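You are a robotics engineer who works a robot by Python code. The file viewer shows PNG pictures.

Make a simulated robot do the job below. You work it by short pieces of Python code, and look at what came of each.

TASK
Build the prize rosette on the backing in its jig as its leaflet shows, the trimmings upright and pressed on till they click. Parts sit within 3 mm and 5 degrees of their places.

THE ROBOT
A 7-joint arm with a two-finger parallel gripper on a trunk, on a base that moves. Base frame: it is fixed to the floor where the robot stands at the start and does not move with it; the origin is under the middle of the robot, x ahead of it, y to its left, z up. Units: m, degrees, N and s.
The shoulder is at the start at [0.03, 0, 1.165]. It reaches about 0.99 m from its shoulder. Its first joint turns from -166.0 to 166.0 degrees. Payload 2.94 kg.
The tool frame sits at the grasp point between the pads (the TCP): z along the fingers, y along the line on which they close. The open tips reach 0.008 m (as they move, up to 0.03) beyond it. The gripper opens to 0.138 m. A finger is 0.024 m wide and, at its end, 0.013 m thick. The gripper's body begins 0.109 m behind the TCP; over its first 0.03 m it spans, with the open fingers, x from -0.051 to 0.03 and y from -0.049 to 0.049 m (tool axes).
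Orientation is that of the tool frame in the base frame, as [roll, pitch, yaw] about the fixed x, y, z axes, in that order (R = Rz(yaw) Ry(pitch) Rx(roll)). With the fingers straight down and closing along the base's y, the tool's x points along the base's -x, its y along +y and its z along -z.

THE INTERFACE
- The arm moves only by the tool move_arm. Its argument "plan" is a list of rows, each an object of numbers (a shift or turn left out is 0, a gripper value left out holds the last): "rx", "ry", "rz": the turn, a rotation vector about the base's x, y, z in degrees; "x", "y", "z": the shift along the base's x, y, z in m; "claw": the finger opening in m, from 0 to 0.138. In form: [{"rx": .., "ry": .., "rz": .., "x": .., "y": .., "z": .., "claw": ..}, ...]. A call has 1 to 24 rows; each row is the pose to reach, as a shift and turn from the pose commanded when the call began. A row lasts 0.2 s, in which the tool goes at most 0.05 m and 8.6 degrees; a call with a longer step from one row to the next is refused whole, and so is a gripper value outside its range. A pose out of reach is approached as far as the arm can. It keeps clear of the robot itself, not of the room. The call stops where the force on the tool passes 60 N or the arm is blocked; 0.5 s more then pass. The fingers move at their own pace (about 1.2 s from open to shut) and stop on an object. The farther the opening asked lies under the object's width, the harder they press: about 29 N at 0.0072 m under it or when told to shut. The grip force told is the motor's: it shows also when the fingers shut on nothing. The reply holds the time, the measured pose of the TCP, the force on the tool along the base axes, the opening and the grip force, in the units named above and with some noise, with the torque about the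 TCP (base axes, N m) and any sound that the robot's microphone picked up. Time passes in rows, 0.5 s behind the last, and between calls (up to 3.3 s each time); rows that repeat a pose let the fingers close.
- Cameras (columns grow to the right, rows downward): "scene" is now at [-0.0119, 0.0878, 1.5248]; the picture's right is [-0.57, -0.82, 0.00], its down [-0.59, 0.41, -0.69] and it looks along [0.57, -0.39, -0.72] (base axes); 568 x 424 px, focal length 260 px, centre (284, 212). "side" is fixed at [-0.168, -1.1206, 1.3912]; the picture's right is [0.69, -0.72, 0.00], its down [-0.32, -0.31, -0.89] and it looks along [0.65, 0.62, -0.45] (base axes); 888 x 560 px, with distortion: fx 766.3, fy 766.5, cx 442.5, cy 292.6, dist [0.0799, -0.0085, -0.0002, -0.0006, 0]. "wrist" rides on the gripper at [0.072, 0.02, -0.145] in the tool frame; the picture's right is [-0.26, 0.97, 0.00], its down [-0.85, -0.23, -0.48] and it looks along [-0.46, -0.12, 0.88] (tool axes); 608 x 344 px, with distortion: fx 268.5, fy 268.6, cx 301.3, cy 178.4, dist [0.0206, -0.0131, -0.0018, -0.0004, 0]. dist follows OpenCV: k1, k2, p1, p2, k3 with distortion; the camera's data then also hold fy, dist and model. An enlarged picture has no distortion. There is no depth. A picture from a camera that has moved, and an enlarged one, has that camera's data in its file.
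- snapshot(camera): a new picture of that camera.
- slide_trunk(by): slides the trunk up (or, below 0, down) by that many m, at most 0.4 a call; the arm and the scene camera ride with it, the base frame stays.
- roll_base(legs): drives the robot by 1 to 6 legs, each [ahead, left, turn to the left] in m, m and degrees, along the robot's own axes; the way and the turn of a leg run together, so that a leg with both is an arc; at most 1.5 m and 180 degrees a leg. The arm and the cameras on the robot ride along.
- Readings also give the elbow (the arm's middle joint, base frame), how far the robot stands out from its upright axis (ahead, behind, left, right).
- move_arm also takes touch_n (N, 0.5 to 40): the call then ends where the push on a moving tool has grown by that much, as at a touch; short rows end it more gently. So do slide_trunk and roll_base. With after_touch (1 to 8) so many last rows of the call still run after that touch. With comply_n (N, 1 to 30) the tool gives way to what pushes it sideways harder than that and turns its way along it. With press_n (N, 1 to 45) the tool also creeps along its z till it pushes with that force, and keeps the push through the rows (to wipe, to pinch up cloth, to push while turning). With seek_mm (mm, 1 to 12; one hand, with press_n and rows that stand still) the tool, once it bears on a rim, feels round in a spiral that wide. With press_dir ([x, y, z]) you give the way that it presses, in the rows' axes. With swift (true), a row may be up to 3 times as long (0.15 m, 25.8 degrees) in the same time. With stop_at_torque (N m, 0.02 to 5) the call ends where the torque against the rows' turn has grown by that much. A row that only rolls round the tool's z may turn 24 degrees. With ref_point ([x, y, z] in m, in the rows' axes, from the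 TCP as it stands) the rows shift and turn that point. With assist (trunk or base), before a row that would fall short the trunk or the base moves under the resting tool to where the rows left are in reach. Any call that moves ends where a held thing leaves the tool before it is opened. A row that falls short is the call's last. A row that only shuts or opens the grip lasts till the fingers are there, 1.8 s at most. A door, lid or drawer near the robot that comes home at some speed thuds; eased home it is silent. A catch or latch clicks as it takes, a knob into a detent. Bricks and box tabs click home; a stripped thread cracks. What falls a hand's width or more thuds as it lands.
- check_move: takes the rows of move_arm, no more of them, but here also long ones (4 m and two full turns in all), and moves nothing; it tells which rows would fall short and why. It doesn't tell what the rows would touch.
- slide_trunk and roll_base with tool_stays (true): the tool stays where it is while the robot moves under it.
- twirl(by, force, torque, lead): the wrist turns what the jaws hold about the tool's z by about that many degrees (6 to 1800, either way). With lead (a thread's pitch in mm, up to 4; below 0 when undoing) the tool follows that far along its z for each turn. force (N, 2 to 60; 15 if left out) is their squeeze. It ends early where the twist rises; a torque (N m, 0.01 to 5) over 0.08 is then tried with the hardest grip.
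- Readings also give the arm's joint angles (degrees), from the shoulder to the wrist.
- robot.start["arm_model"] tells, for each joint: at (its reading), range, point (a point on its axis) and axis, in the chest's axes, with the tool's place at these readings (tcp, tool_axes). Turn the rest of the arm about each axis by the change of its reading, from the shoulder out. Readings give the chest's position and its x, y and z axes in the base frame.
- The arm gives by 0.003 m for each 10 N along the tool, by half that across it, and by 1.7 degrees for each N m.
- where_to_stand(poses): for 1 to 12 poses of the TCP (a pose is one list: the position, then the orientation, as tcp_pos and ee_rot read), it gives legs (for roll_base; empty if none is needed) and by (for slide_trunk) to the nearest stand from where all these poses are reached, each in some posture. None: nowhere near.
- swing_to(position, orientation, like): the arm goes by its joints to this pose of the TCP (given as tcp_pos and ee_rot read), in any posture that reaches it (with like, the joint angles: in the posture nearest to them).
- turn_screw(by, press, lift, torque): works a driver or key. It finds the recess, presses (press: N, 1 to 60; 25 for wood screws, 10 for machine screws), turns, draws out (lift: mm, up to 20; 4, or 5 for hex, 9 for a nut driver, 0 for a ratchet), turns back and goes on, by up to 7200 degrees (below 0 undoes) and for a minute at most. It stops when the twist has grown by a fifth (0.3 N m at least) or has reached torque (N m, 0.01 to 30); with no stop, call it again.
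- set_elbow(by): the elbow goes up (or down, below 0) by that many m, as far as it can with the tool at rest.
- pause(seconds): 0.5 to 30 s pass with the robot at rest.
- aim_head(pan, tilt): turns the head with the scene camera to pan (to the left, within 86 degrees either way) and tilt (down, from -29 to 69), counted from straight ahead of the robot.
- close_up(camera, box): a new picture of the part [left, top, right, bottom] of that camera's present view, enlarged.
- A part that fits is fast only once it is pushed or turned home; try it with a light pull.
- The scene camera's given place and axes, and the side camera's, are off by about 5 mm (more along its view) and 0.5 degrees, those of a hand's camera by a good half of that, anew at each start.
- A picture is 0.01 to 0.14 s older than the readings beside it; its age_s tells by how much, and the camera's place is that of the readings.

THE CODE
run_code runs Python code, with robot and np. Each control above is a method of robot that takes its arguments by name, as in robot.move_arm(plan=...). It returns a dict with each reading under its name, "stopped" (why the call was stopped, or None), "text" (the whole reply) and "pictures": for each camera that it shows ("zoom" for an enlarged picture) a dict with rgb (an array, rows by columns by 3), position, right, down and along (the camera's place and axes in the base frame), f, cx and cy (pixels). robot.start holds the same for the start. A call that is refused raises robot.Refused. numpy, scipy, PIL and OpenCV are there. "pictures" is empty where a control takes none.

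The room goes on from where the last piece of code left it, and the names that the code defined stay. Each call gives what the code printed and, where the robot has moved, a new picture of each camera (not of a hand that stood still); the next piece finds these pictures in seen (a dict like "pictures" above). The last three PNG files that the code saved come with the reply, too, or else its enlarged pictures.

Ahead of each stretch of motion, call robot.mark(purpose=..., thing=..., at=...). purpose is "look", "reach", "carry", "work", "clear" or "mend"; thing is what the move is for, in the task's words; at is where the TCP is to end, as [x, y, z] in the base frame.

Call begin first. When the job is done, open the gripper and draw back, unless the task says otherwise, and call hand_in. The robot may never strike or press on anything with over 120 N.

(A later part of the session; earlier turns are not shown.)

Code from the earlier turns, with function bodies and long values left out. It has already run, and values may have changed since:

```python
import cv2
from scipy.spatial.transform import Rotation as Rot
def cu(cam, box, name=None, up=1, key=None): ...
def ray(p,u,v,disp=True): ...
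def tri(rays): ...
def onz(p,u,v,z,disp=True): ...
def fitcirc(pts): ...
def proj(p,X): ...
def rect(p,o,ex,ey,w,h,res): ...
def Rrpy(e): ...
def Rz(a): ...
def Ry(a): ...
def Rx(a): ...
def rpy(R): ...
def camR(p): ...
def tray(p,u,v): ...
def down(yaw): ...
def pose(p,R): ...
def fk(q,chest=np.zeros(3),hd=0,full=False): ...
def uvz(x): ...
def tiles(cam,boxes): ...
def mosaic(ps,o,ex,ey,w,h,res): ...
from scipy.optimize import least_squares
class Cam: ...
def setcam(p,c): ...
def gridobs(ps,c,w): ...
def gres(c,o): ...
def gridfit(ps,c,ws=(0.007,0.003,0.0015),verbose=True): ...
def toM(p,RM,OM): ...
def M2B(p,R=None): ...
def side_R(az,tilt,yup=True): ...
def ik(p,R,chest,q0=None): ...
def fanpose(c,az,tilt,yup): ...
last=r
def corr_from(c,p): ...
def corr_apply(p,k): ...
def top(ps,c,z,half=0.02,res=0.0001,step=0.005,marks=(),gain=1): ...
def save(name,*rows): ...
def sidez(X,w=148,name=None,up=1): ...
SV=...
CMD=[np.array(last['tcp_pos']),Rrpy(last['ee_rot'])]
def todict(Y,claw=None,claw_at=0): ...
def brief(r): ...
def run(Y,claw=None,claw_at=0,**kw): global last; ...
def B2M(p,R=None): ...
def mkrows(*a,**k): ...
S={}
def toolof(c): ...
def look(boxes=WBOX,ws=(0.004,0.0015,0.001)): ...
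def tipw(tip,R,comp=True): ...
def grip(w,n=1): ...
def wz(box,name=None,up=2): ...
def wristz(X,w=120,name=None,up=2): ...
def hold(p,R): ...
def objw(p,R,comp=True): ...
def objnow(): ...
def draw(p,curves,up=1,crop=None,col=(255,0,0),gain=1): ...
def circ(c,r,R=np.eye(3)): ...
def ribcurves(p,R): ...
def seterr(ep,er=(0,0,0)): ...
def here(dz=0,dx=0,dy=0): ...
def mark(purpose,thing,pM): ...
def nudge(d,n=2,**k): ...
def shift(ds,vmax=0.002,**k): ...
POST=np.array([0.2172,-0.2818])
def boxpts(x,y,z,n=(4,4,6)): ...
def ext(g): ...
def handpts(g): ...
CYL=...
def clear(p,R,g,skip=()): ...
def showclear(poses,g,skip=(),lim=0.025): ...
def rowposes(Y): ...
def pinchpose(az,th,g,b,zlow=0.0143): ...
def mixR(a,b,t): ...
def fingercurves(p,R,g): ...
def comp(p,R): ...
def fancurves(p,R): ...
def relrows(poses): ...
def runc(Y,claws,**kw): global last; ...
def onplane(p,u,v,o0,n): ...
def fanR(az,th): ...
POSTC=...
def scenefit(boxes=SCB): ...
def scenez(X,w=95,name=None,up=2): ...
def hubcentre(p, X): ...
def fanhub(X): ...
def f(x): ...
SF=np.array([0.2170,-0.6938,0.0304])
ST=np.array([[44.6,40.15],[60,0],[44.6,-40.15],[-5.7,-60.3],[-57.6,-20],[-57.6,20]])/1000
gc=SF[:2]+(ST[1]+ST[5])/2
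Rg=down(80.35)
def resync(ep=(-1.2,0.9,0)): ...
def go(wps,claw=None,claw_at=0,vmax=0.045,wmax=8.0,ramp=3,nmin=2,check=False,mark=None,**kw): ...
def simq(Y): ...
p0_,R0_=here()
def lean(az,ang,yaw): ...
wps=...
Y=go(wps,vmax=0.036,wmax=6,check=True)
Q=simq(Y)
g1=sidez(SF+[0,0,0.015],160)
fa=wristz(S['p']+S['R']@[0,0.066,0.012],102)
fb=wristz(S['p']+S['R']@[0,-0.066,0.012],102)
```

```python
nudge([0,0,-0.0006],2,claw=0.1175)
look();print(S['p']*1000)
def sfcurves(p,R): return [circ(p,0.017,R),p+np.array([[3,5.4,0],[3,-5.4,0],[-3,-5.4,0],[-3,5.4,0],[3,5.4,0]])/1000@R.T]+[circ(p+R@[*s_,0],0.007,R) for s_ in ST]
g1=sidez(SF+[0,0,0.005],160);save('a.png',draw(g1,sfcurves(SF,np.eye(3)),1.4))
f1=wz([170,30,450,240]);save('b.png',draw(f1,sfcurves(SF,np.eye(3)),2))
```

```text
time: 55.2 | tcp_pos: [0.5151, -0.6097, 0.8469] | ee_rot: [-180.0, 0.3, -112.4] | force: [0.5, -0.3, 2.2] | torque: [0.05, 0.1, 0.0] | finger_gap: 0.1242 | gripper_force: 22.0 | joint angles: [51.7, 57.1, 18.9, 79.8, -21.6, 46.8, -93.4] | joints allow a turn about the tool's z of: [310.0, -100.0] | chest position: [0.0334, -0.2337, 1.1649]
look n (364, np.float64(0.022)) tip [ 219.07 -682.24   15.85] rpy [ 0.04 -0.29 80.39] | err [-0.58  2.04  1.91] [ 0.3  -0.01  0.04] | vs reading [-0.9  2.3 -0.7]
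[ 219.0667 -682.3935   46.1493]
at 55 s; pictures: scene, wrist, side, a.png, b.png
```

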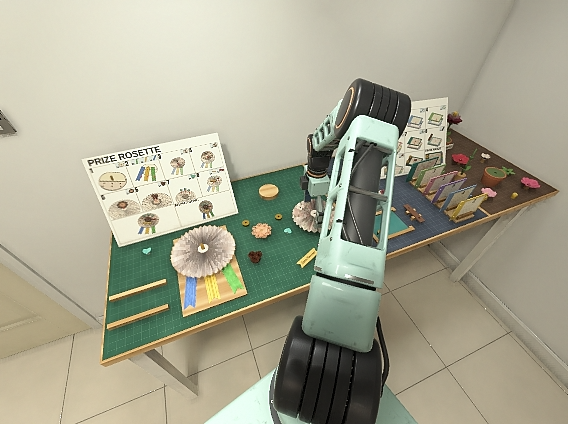

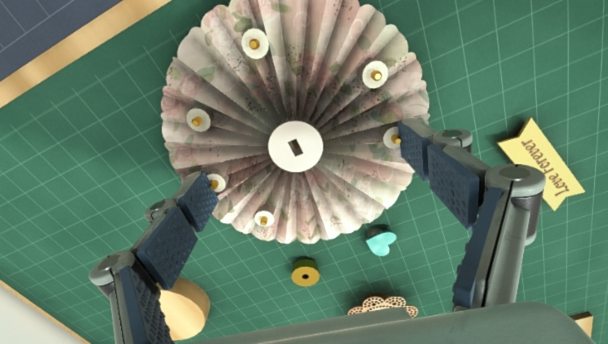

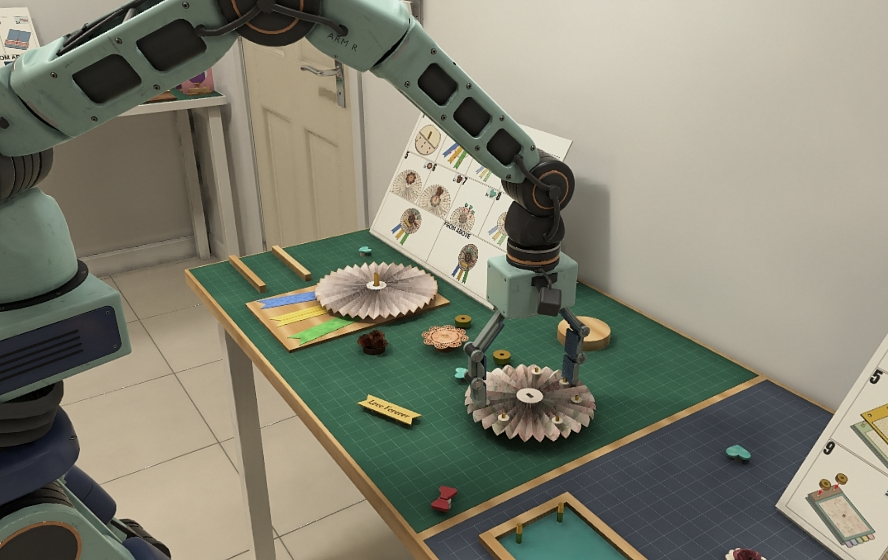

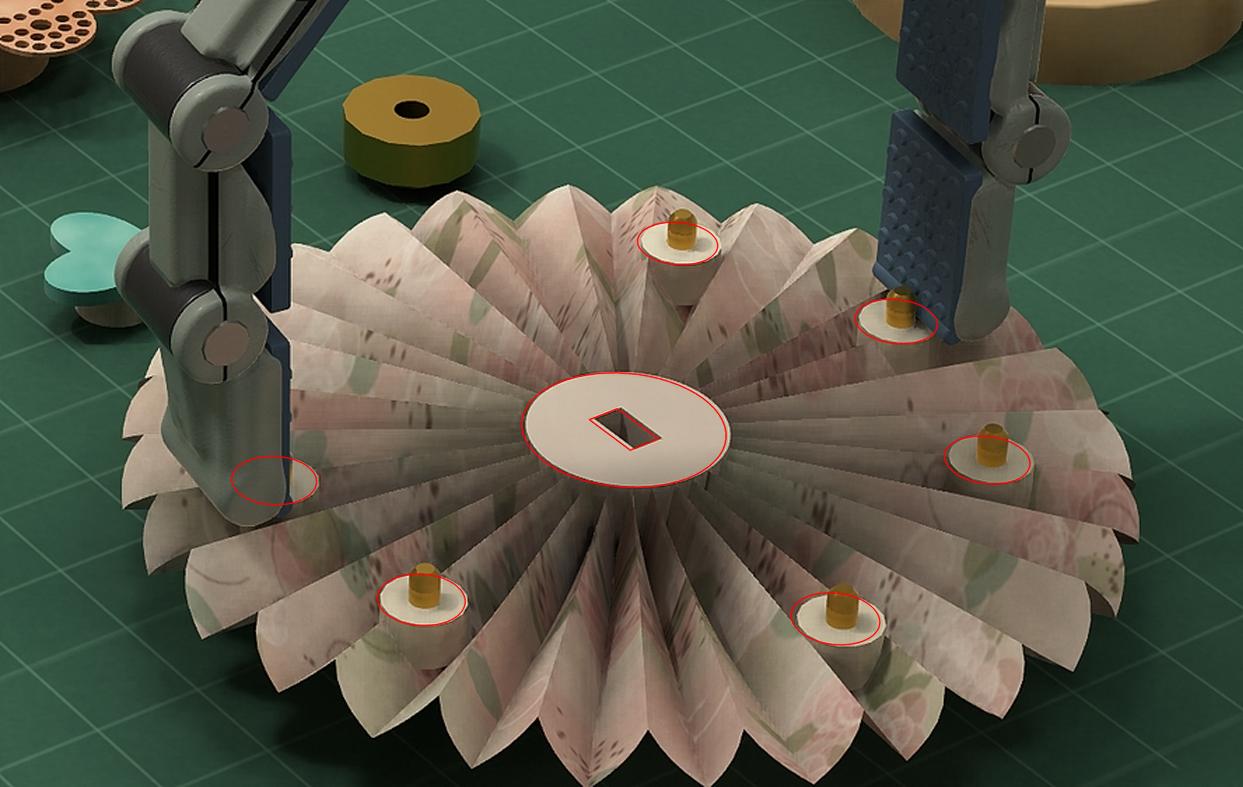

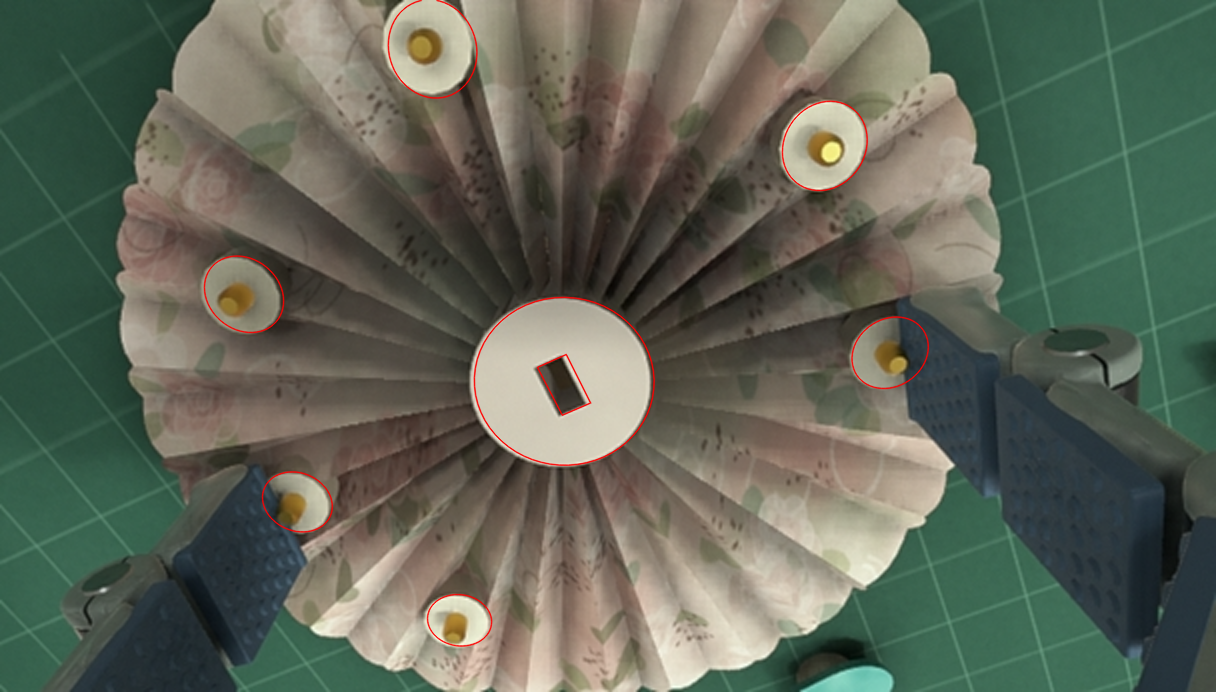

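```python
def resample(c,step=0.0008):
    c=np.asarray(c,float);s=np.r_[0,np.cumsum(np.linalg.norm(np.diff(c,axis=0),axis=1))];t=np.arange(step/2,s[-1],step)
    f=lambda t:np.stack([np.interp(t,s,c[:,i]) for i in range(3)],1)
    P_=f(t);T_=f(t+1e-4)-f(t-1e-4);return P_,T_/np.linalg.norm(T_,axis=1)[:,None]
def edgefit(pics,curves,p,R,pol=None,ws=(0.0025,0.0012,0.0006,0.0004),prior=(0.03,0.03,0.1,0.005,0.005,0.003),chan=None):
    # curves: object frame, counter-clockwise; pol +1: brighter inside, -1: darker inside, 0: either
    PT_=[resample(c) for c in curves];Po=np.concatenate([a for a,b in PT_]);To=np.concatenate([b for a,b in PT_])
    pl=np.concatenate([np.full(len(a),1 if pol is None else pol[i]) for i,(a,b) in enumerate(PT_)]);No=np.cross(To,[0,0,1.])
    x=np.zeros(6);pose_=lambda x:(p+x[3:],Rot.from_rotvec(x[:3]).as_matrix()@R)
    for w in ws:
        pp,RR=pose_(x);X=pp+Po@RR.T;obs=[]
        for q in pics:
            im=q['rgb'].astype(np.float32);im=np.log(im.sum(2)+30) if chan is None else chan(im)
            im=cv2.GaussianBlur(im,(0,0),0.8)
            uv=proj(q,X);t=proj(q,X+To@RR.T*1e-4)-uv;t/=np.linalg.norm(t,axis=1)[:,None];n=np.c_[t[:,1],-t[:,0]]
            n*=np.sign(((proj(q,X+No@RR.T*1e-4)-uv)*n).sum(1))[:,None]
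            sc=q['f']/((pp-q['position'])@q['along']);k=np.arange(-max(w*sc,1.5),max(w*sc,1.5)+.01,0.25)
            Sx=(uv[:,None]+k[None,:,None]*n[:,None]-.5).astype(np.float32)
            pr=cv2.remap(im,Sx[...,0],Sx[...,1],cv2.INTER_CUBIC,borderMode=cv2.BORDER_REPLICATE)
            g=-np.gradient(pr,0.25,axis=1);g=np.where(pl[:,None]==0,abs(g),g*pl[:,None]);j=g.argmax(1);gm=g.max(1)
            H_,W_=im.shape;ok=(j>0)&(j<len(k)-1)&(gm>0.025)&(uv.min(1)>3)&(uv[:,0]<W_-3)&(uv[:,1]<H_-3)
            obs.append((q,ok,(uv+k[j][:,None]*n)[ok],n[ok]))
        def f(x):
            pp,RR=pose_(x);X=pp+Po@RR.T
            return np.concatenate([((proj(q,X[ok])-m)*n).sum(1)/0.5 for q,ok,m,n in obs]+[x/np.array(prior)]*8)
        s=least_squares(f,x,loss='soft_l1' if w>0.001 else 'cauchy',x_scale=[.01]*3+[.001]*3);x=s.x
    pp,RR=pose_(x);print('fit',np.round(pp*1000,2),np.round(rpy(RR),2),'n',[int(o[1].sum()) for o in obs],'mad px',round(np.median(abs(s.fun[:-48]))*.5,2))
    return pp,RR
SFC=sfcurves(np.zeros(3),np.eye(3));SFC[1]=SFC[1][::-1];SFP=[1,-1]+[1]*6
po,Ro=edgefit([g1,f1],SFC,SF,np.eye(3),SFP);hold(po,Ro)
seterr([-1,0.8,0.8],[0.1,0,0])
r=go([objw([0.2176,-0.690,0.058],np.eye(3)),objw([0.217,-0.5,0.085],np.eye(3)),objw([POST[0],POST[1]-0.01,0.078],np.eye(3)),objw([*POST,0.0645],np.eye(3))],vmax=0.032,ramp=4,mark=('carry','small pleated fan',objw([*POST,0.0365],np.eye(3))[0]))
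look();po,Ro=objnow();print(po*1000,rpy(Ro))
def sffit(po,Ro):
    g1=sidez(po,148);f1=wz([170,30,450,240]);f2=wristz(po,102)
    po,Ro=edgefit([g1,f1,f2],SFC,po,Ro,SFP)
    save('a.png',[draw(g1,sfcurves(po,Ro),1),np.vstack([draw(f1,sfcurves(po,Ro),1),draw(f2,sfcurves(po,Ro)+POSTC[1:],1)])]);return po,Ro
po,Ro=sffit(po,Ro)
```

```text
fit [ 217.61 -694.05   30.48] [ 0.04 -0.06 -0.02] n [405, 445] mad px 0.27
time: 59.2 | tcp_pos: [0.606, -0.2062, 0.878] | ee_rot: [-180.0, 0.5, -112.7] | force: [1.0, -0.4, -0.1] | torque: [-0.01, -0.01, -0.03] | finger_gap: 0.1242 | gripper_force: 22.5 | joint angles: [10.5, 47.9, 18.7, 92.1, -19.7, 43.0, -50.4] | joints allow a turn about the tool's z of: [280.0, -150.0] | chest position: [0.0337, -0.2339, 1.1649]
look n (204, np.float64(0.016)) tip [ 219.74 -269.44   48.45] rpy [-0.02 -0.6  80.29] | err [ 0.    1.19 -0.61] [ 0.42 -0.17 -0.12] | vs reading [ 0.95  2.42 -0.34]
[ 218.2248 -281.3215   63.0196] [ 0.3249 -0.1733 -0.119 ]
fit [ 218.26 -281.31   63.01] [ 0.66 -0.15 -0.06] n [407, 441, 175] mad px 0.32
at 59 s; pictures: scene, wrist, side, a.png
```

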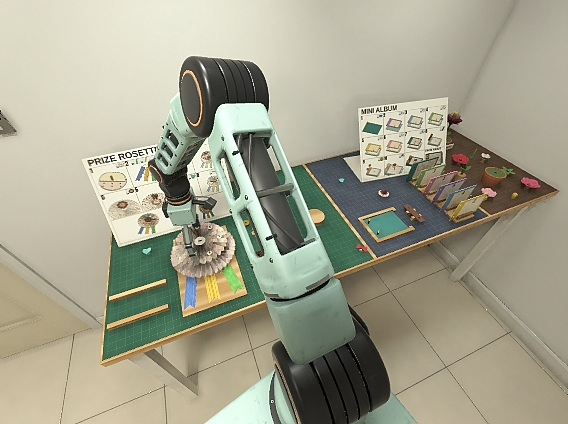

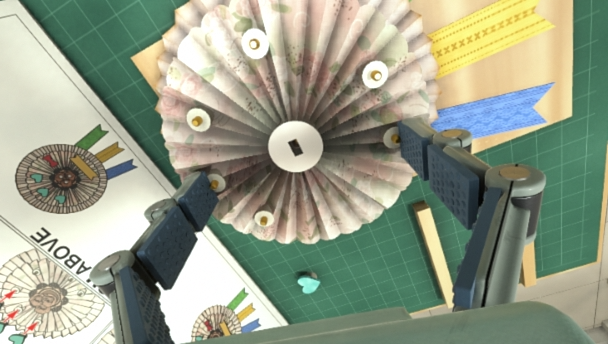

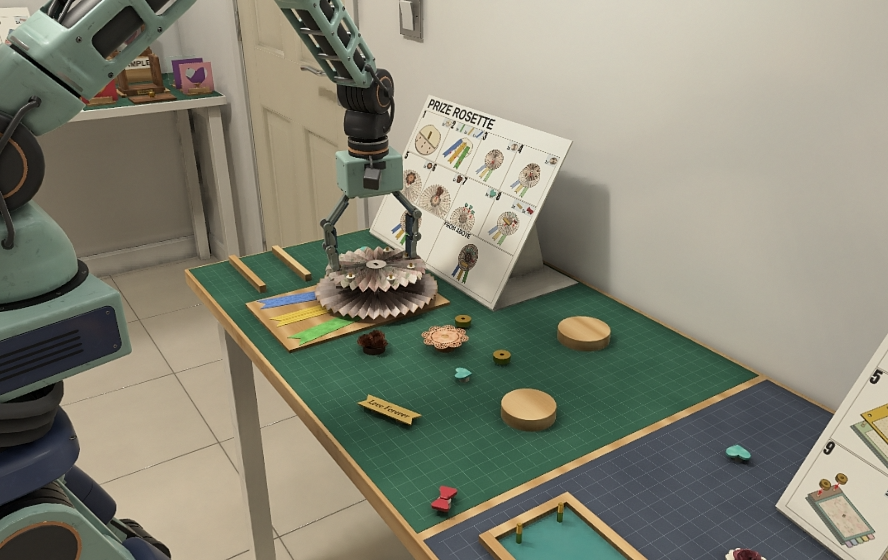

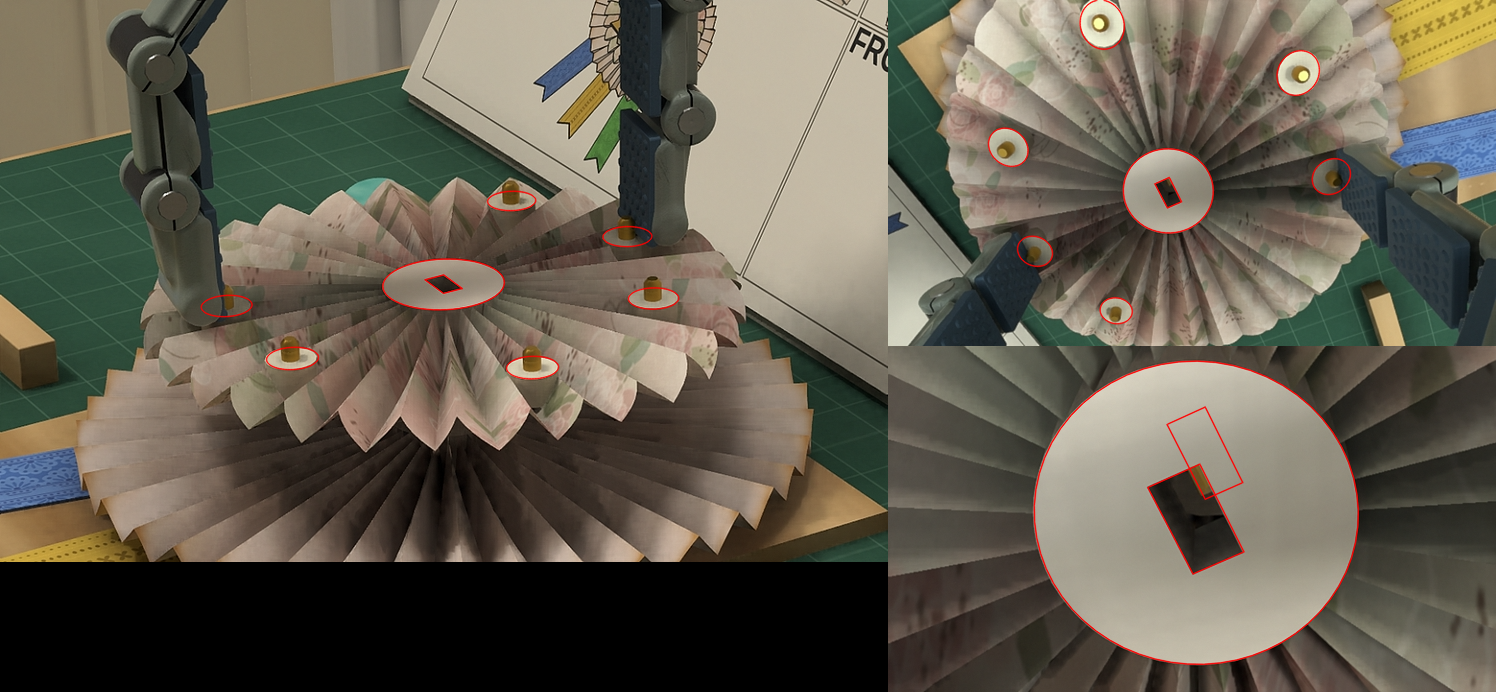

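```python
hold(po,Ro)
shift([[-0.001,-0.0005,-0.0015],[-0.0011,-0.0006,-0.0075]],vmax=0.002,touch_n=2.5)
look();po,Ro=sffit(*objnow())
```

```text
time: 60.7 | tcp_pos: [0.6053, -0.2074, 0.8712] | ee_rot: [-180.0, 0.4, -112.7] | force: [-0.1, -0.5, -0.1] | torque: [0.0, -0.01, 0.0] | finger_gap: 0.1242 | gripper_force: 22.5 | joint angles: [10.3, 48.6, 18.5, 92.2, -19.9, 42.3, -50.2] | joints allow a turn about the tool's z of: [280.0, -150.0] | chest position: [0.0336, -0.2339, 1.1649]
look n (201, np.float64(0.014)) tip [ 218.74 -269.7    41.76] rpy [-0.   -0.57 80.31] | err [0.11 1.53 0.2 ] [ 0.4  -0.15 -0.09] | vs reading [-0.04  1.73 -0.13]
fit [ 217.31 -281.56   56.24] [ 0.7  -0.12 -0.  ] n [421, 436, 175] mad px 0.27
at 61 s; pictures: scene, wrist, side, a.png
```

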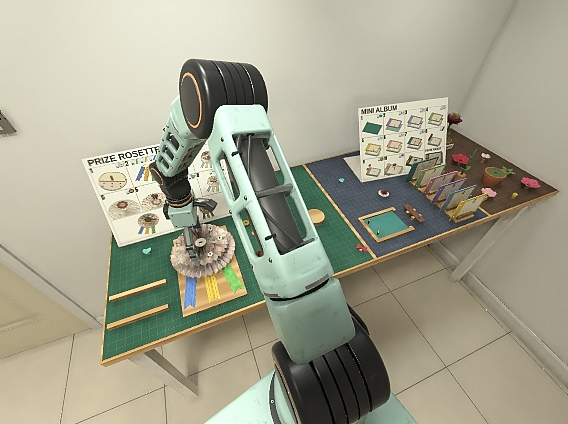

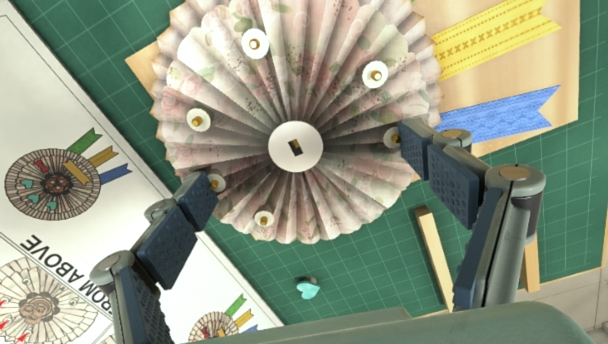

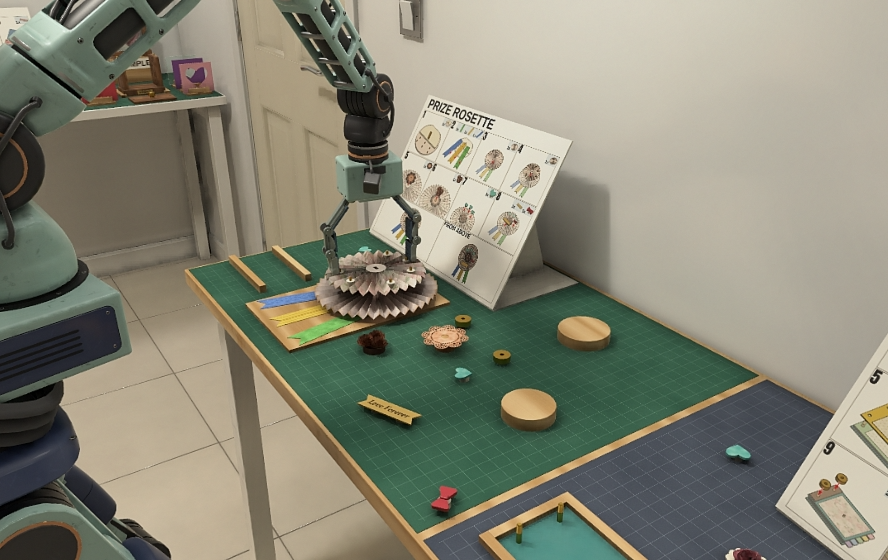

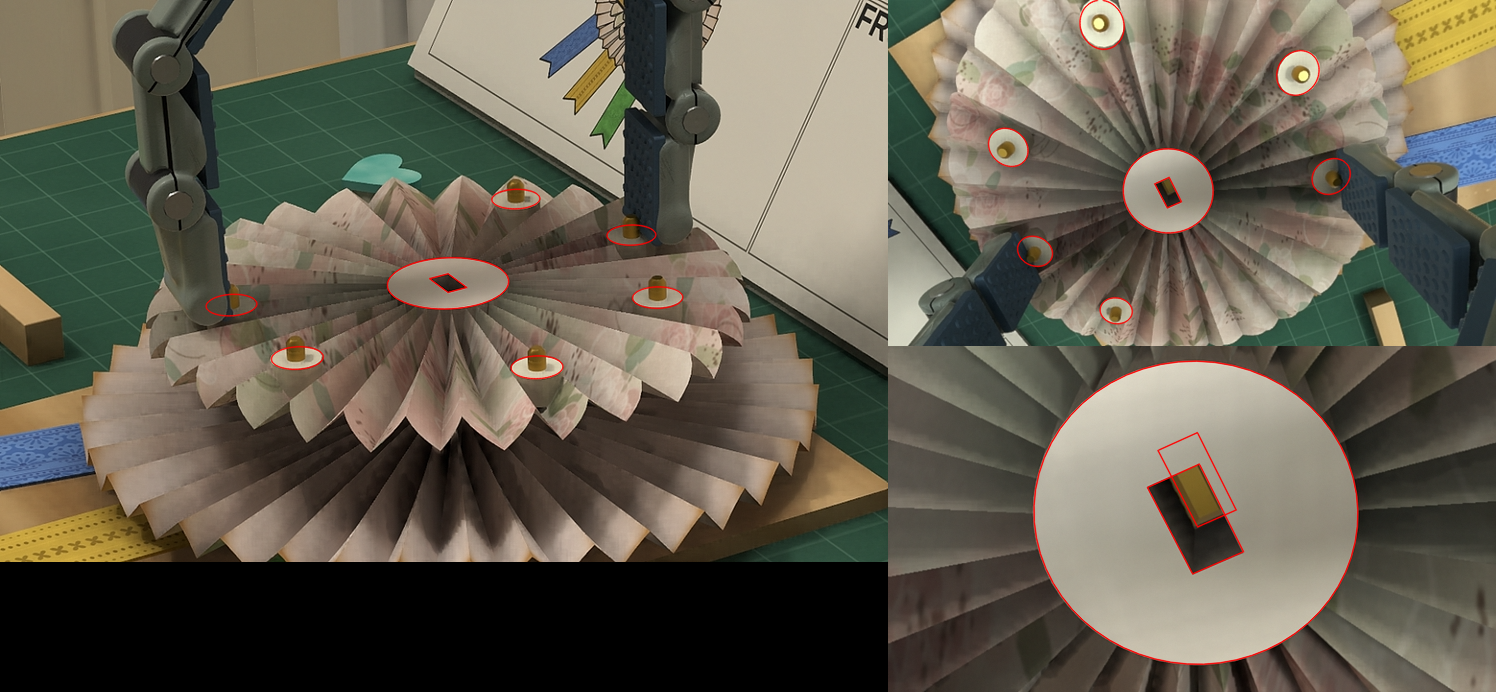

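```python
shift([[-0.0001,-0.0002,-0.0200]],vmax=0.0045,touch_n=4)
look();po,Ro=sffit(*objnow())
```

```text
time: 62.2 | tcp_pos: [0.6051, -0.2067, 0.8528] | ee_rot: [-180.0, 0.4, -112.7] | force: [0.2, -0.5, 0.0] | torque: [-0.03, 0.01, -0.02] | finger_gap: 0.1242 | gripper_force: 22.7 | joint angles: [9.7, 50.7, 17.7, 91.9, -20.6, 40.5, -49.7] | joints allow a turn about the tool's z of: [280.0, -150.0] | chest position: [0.0335, -0.2339, 1.1649]
look n (168, np.float64(0.012)) tip [ 218.59 -269.28   22.54] rpy [ 0.01 -0.54 80.29] | err [0.07 2.17 0.98] [ 0.38 -0.13 -0.12] | vs reading [1.58 1.11 0.09]
fit [ 217.15 -281.2    37.21] [ 0.55 -0.06 -0.04] n [397, 424, 157] mad px 0.27
at 62 s; pictures: scene, wrist, side, a.png
```

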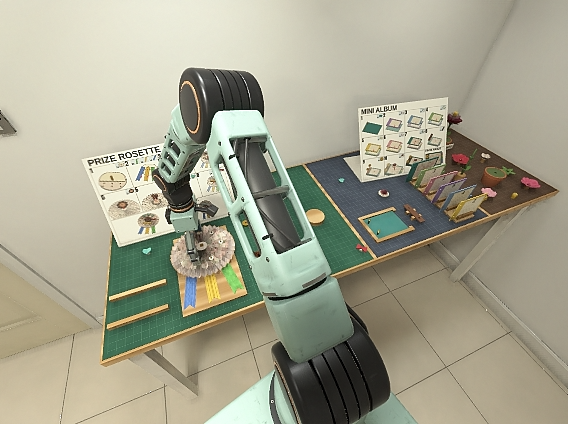

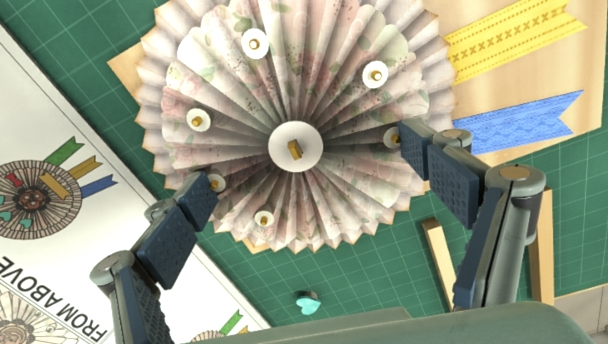

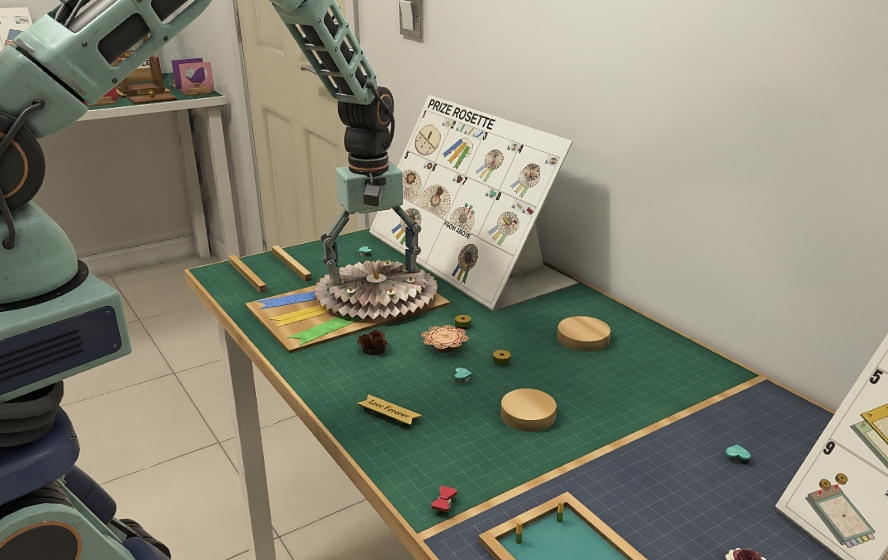

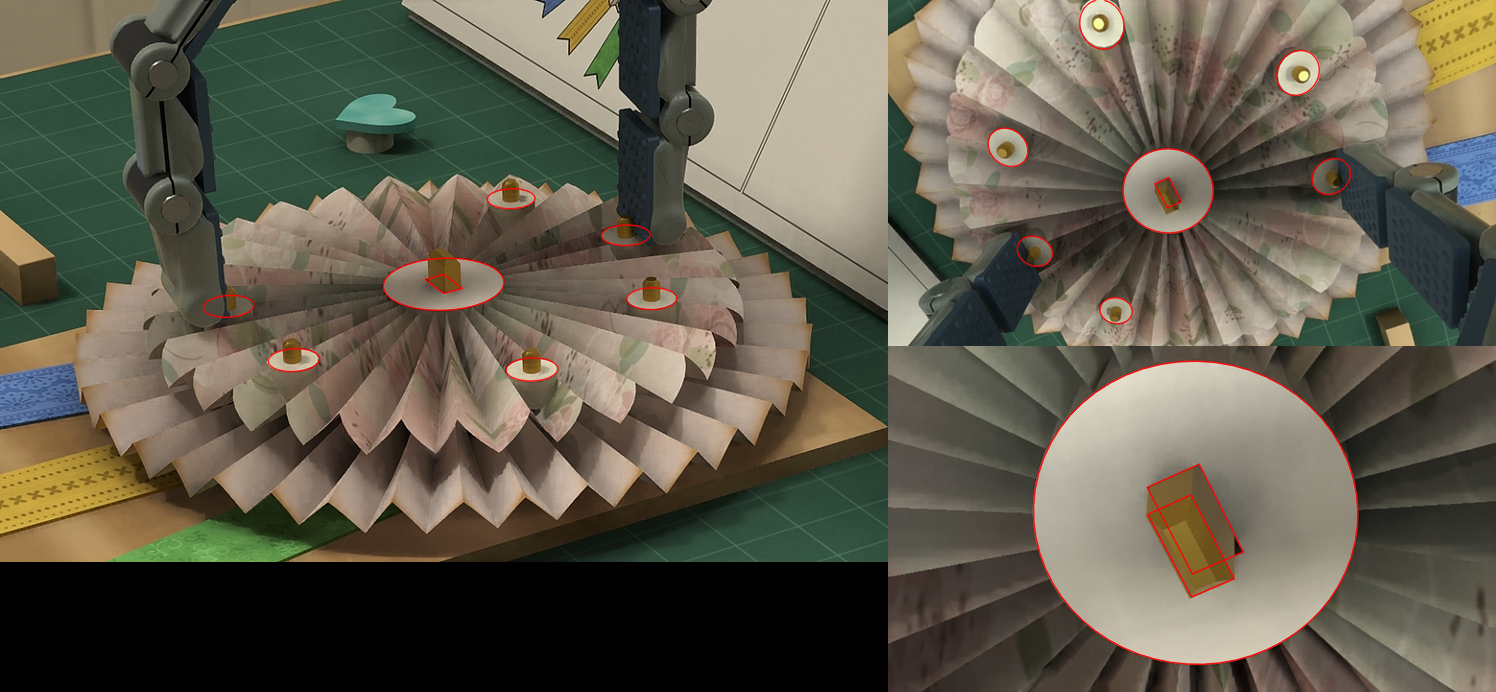

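```python
mark('clear','small pleated fan',here(0.02)[0])
nudge([0,-0.0003,-0.0007],2,claw=0.131,claw_at=0.5)
CYL['sf']=(*POST,0.086,0.0432);CYL['st1']=(.217,-.694,.036,.018);CYL['st2']=(.417,-.581,.042,.018)
DO=np.array([0.2221,-0.4869,0.0192]);Rg=down(67.5)
seterr([-0.9,0.8,0.5],[0.35,-0.1,0])
def tcpw(p,R): return np.asarray(p,float)-S['ep'],S['eR'].T@R
wps=[here(0.022,0,-0.002),tcpw([0.220,-0.38,0.097],down(74)),tcpw([DO[0],DO[1]+0.004,0.072],down(67.8)),tcpw([*DO[:2],0.0440],Rg)]
Y=mkrows([M2B(*w) for w in wps],0.03);showclear(rowposes(Y)[1:5],0.131);showclear(rowposes(Y)[5:],0.08,skip=('doily',));print(len(Y))
r=go(wps,vmax=0.03,claw=0.080,claw_at=0.4,mark=('reach','doily'))
look();print(S['p']*1000)
def docurves(p,R): return [circ(p,0.006,R)]+[circ(p+R@Rz(45*i)@[0.0255,0,0],0.0105,R@Rz(45*i-80))[:27] for i in range(8)]
g1=sidez(DO,148);f1=wz([210,85,400,195])
save('a.png',[draw(g1,docurves(DO,np.eye(3))+fingercurves(S['p'],S['R'],last['finger_gap']),1),draw(f1,docurves(DO,np.eye(3)),1.5)])
```

```text
time: 62.8 | tcp_pos: [0.6065, -0.2075, 0.8508] | ee_rot: [-180.0, 0.4, -112.7] | force: [1.1, 0.0, 0.0] | torque: [-0.01, 0.0, -0.01] | finger_gap: 0.1305 | gripper_force: 0.0 | joint angles: [9.8, 50.9, 17.7, 91.7, -20.6, 40.4, -49.8] | joints allow a turn about the tool's z of: [280.0, -150.0] | chest position: [0.0335, -0.2339, 1.1649]
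{'sf': (20.9, 0)}
{'table': (17.4, 6)}
12
time: 65.6 | tcp_pos: [0.5613, -0.4186, 0.8427] | ee_rot: [179.9, -0.2, -125.3] | force: [0.5, 0.2, 0.0] | torque: [0.01, -0.01, 0.0] | finger_gap: 0.0799 | gripper_force: 0.0 | joint angles: [30.6, 50.1, 14.2, 94.4, -18.1, 37.7, -61.5] | joints allow a turn about the tool's z of: [290.0, -140.0] | chest position: [0.0335, -0.2339, 1.1649]
look n (299, np.float64(0.023)) tip [ 222.14 -486.55   12.47] rpy [-0.03  0.02 67.57] | err [-0.87  1.16 -0.73] [ 0.32 -0.12  0.07] | vs reading [-1.45  1.74  1.25]
[ 222.1303 -486.5391   42.77  ]
at 66 s; pictures: scene, wrist, side, a.png
```

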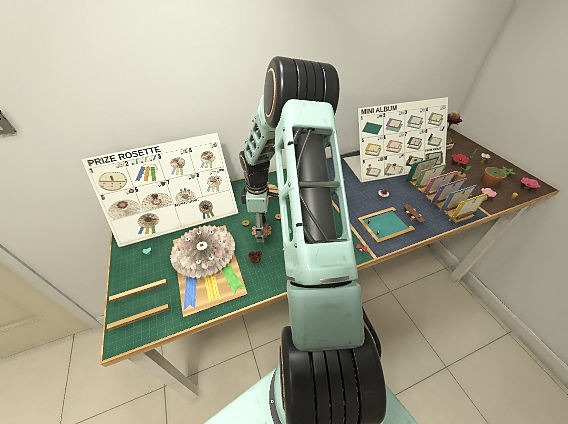

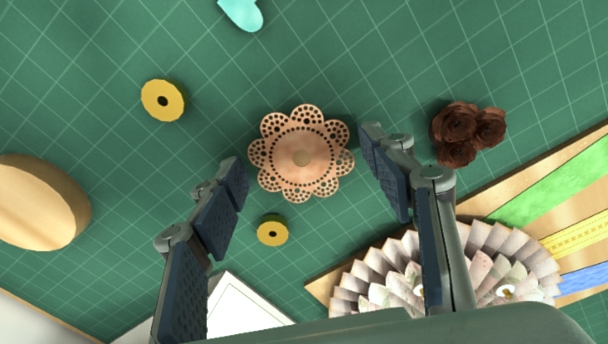

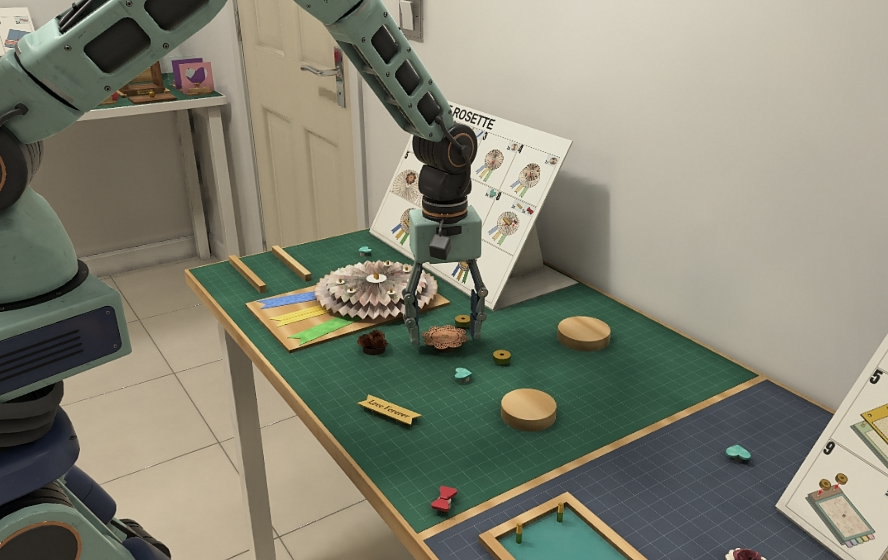

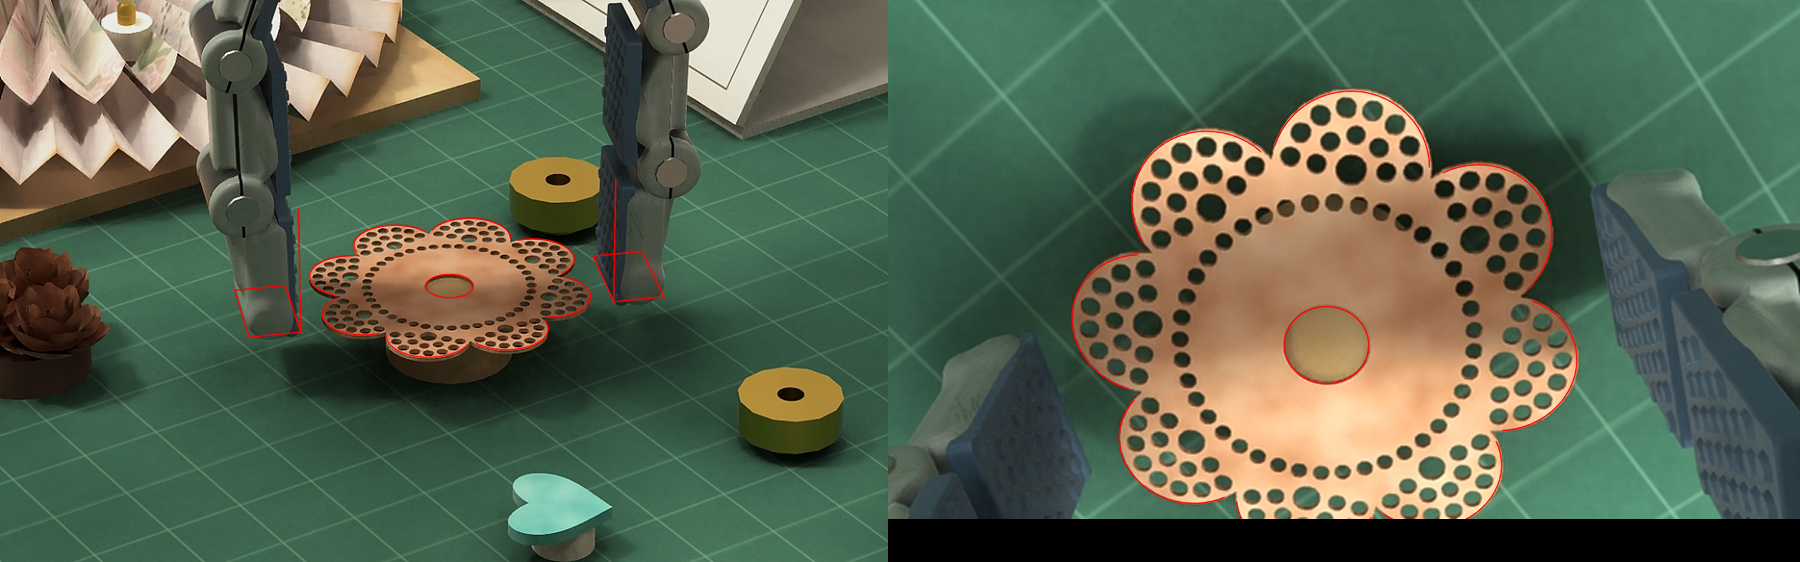

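```python
RO=np.array([0.1265,-0.4315,0.0]);fro=wristz(RO+[0,0,0.015],140)
grip(0.0645)
look()
DOC=docurves(np.zeros(3),np.eye(3));DOP=[0]+[1]*8
def dofit(po,Ro,pol=DOP):
    g1=sidez(po,148);f1=wz([205,98,400,210])
    po,Ro=edgefit([g1,f1],DOC,po,Ro,[-1]+[1]*8,ws=(0.0012,0.0007,0.0004),chan=lambda im:np.log(im[...,0]+10)*2-np.log(im[...,1]+10)-np.log(im[...,2]+10))
    save('a.png',[draw(g1,docurves(po,Ro),1.5,(po,700,400)),draw(f1,docurves(po,Ro),1.15)]);return po,Ro
po,Ro=dofit(DO,np.eye(3))
cur=[circ(RO,0.017),circ(RO+[0,0,0.012],0.017),circ(RO+[0,0,0.02],0.025)]
save('b.png',[draw(SV['rose'],cur,3,(RO+[0,0,0.015],700,600),gain=2),draw(fro,cur,2,(RO+[0,0,0.015],750,680),gain=2)])
```

```text
time: 66.2 | tcp_pos: [0.5614, -0.4184, 0.8425] | ee_rot: [-180.0, -0.2, -125.3] | force: [-0.1, -0.3, 0.1] | mean force: [-0.34, -0.13, -0.22] | torque: [0.03, 0.01, 0.0] | finger_gap: 0.0645 | gripper_force: 1.0 | joint angles: [30.5, 50.1, 14.2, 94.4, -18.1, 37.7, -61.4] | joints allow a turn about the tool's z of: [290.0, -140.0] | chest position: [0.0335, -0.2339, 1.1649]
look n (301, np.float64(0.022)) tip [ 222.28 -486.31   12.34] rpy [-0.06  0.03 67.58] | err [-0.74  1.41 -0.86] [ 0.3  -0.14  0.08] | vs reading [-1.5   1.79  1.32]
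fit [ 221.8  -487.29   19.41] [ 0.93 -0.87  0.05] n [182, 262] mad px 0.58
at 66 s; pictures: scene, wrist, side, a.png, b.png
```

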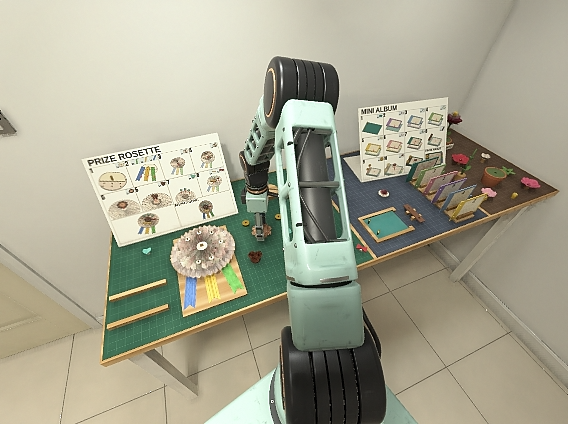

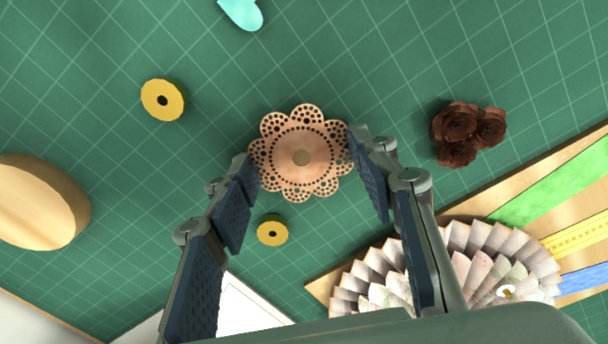

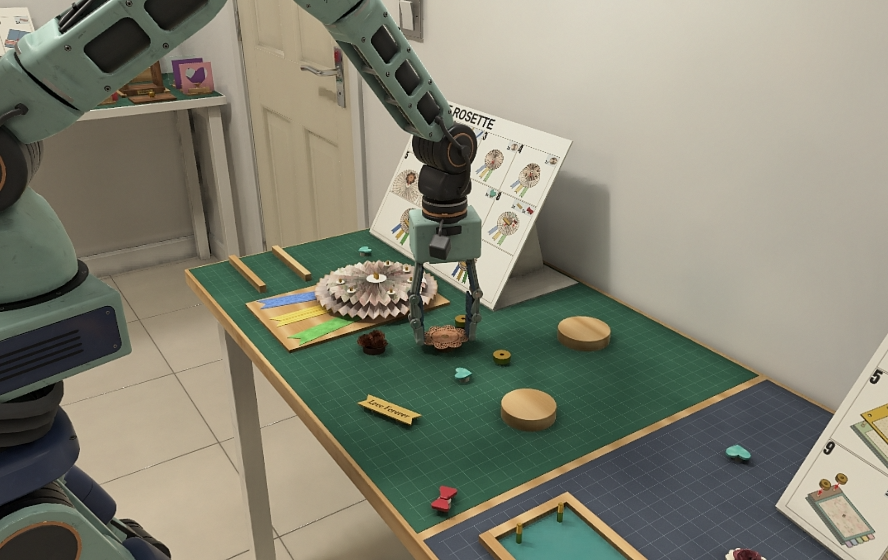

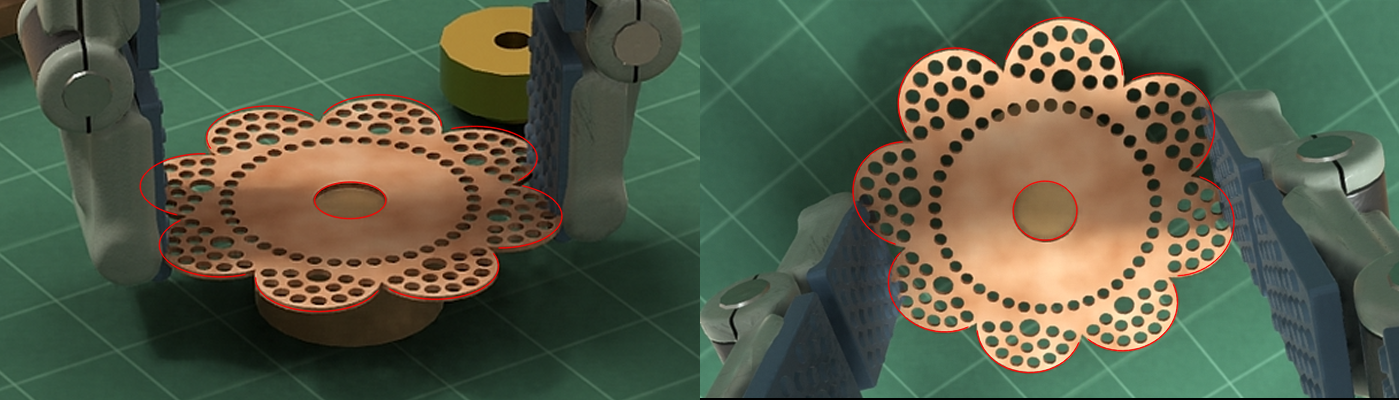

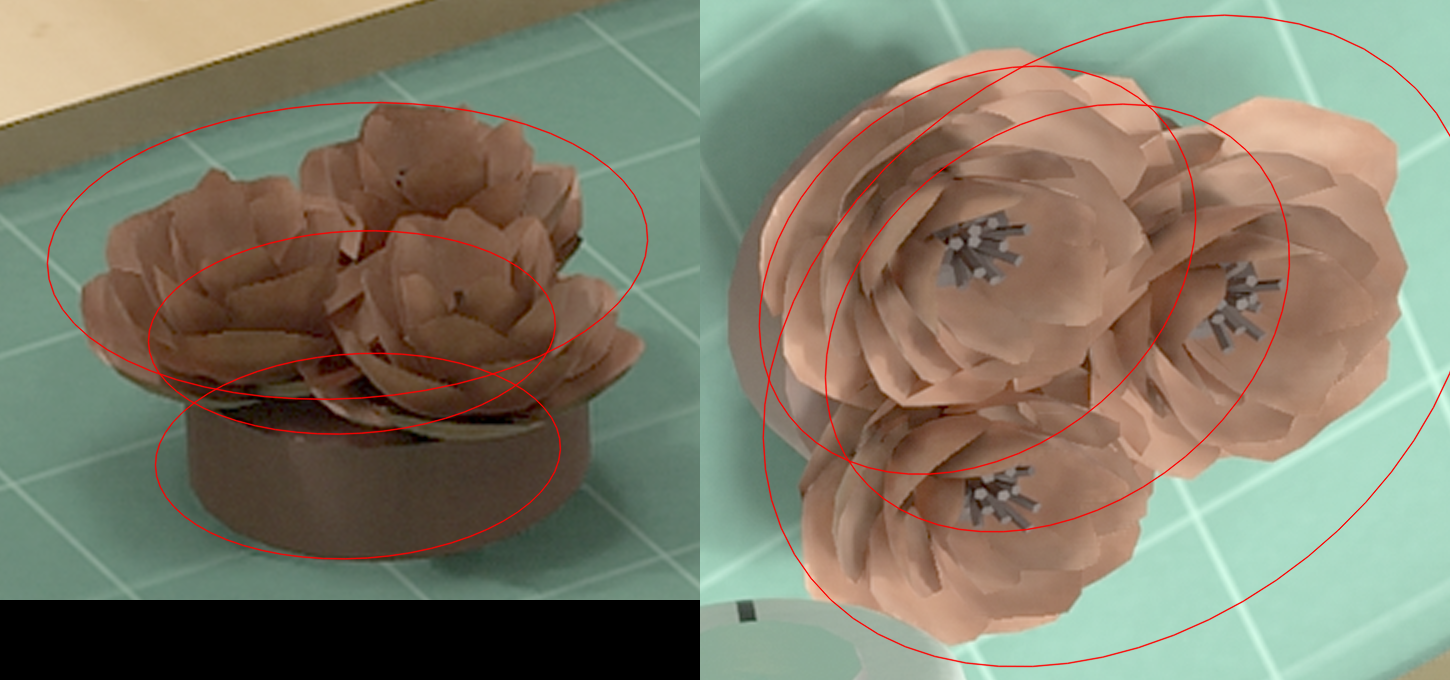

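```python
grip(0.059)
look()
def dofit(po,Ro):
    g1=sidez(po,148);f1=wz([205,98,400,210])
    po,Ro=edgefit([g1,f1],DOC,po,Ro,[0]*9,ws=(0.0012,0.0007,0.0004),prior=(0.01,0.01,0.1,0.005,0.005,0.002))
    save('a.png',[draw(g1,docurves(po,Ro),1.5,(po,700,400)),draw(f1,docurves(po,Ro),1.15)]);return po,Ro
po,Ro=dofit(DO,np.eye(3))
```

```text
time: 66.8 | tcp_pos: [0.5614, -0.4185, 0.8426] | ee_rot: [-180.0, -0.2, -125.3] | force: [0.5, 0.6, 1.5] | mean force: [-0.09, -0.13, 0.23] | torque: [0.0, 0.0, 0.01] | finger_gap: 0.0645 | gripper_force: 17.3 | joint angles: [30.5, 50.1, 14.2, 94.4, -18.1, 37.7, -61.4] | joints allow a turn about the tool's z of: [290.0, -140.0] | chest position: [0.0335, -0.2339, 1.1649]
look n (302, np.float64(0.023)) tip [ 222.26 -486.33   12.4 ] rpy [-0.06  0.03 67.59] | err [-0.76  1.4  -0.8 ] [ 0.3  -0.14  0.09] | vs reading [-1.42  1.8   1.29]
fit [ 221.88 -487.07   19.23] [ 0.18 -0.17 -0.04] n [268, 297] mad px 0.39
at 67 s; pictures: scene, wrist, side, a.png
```

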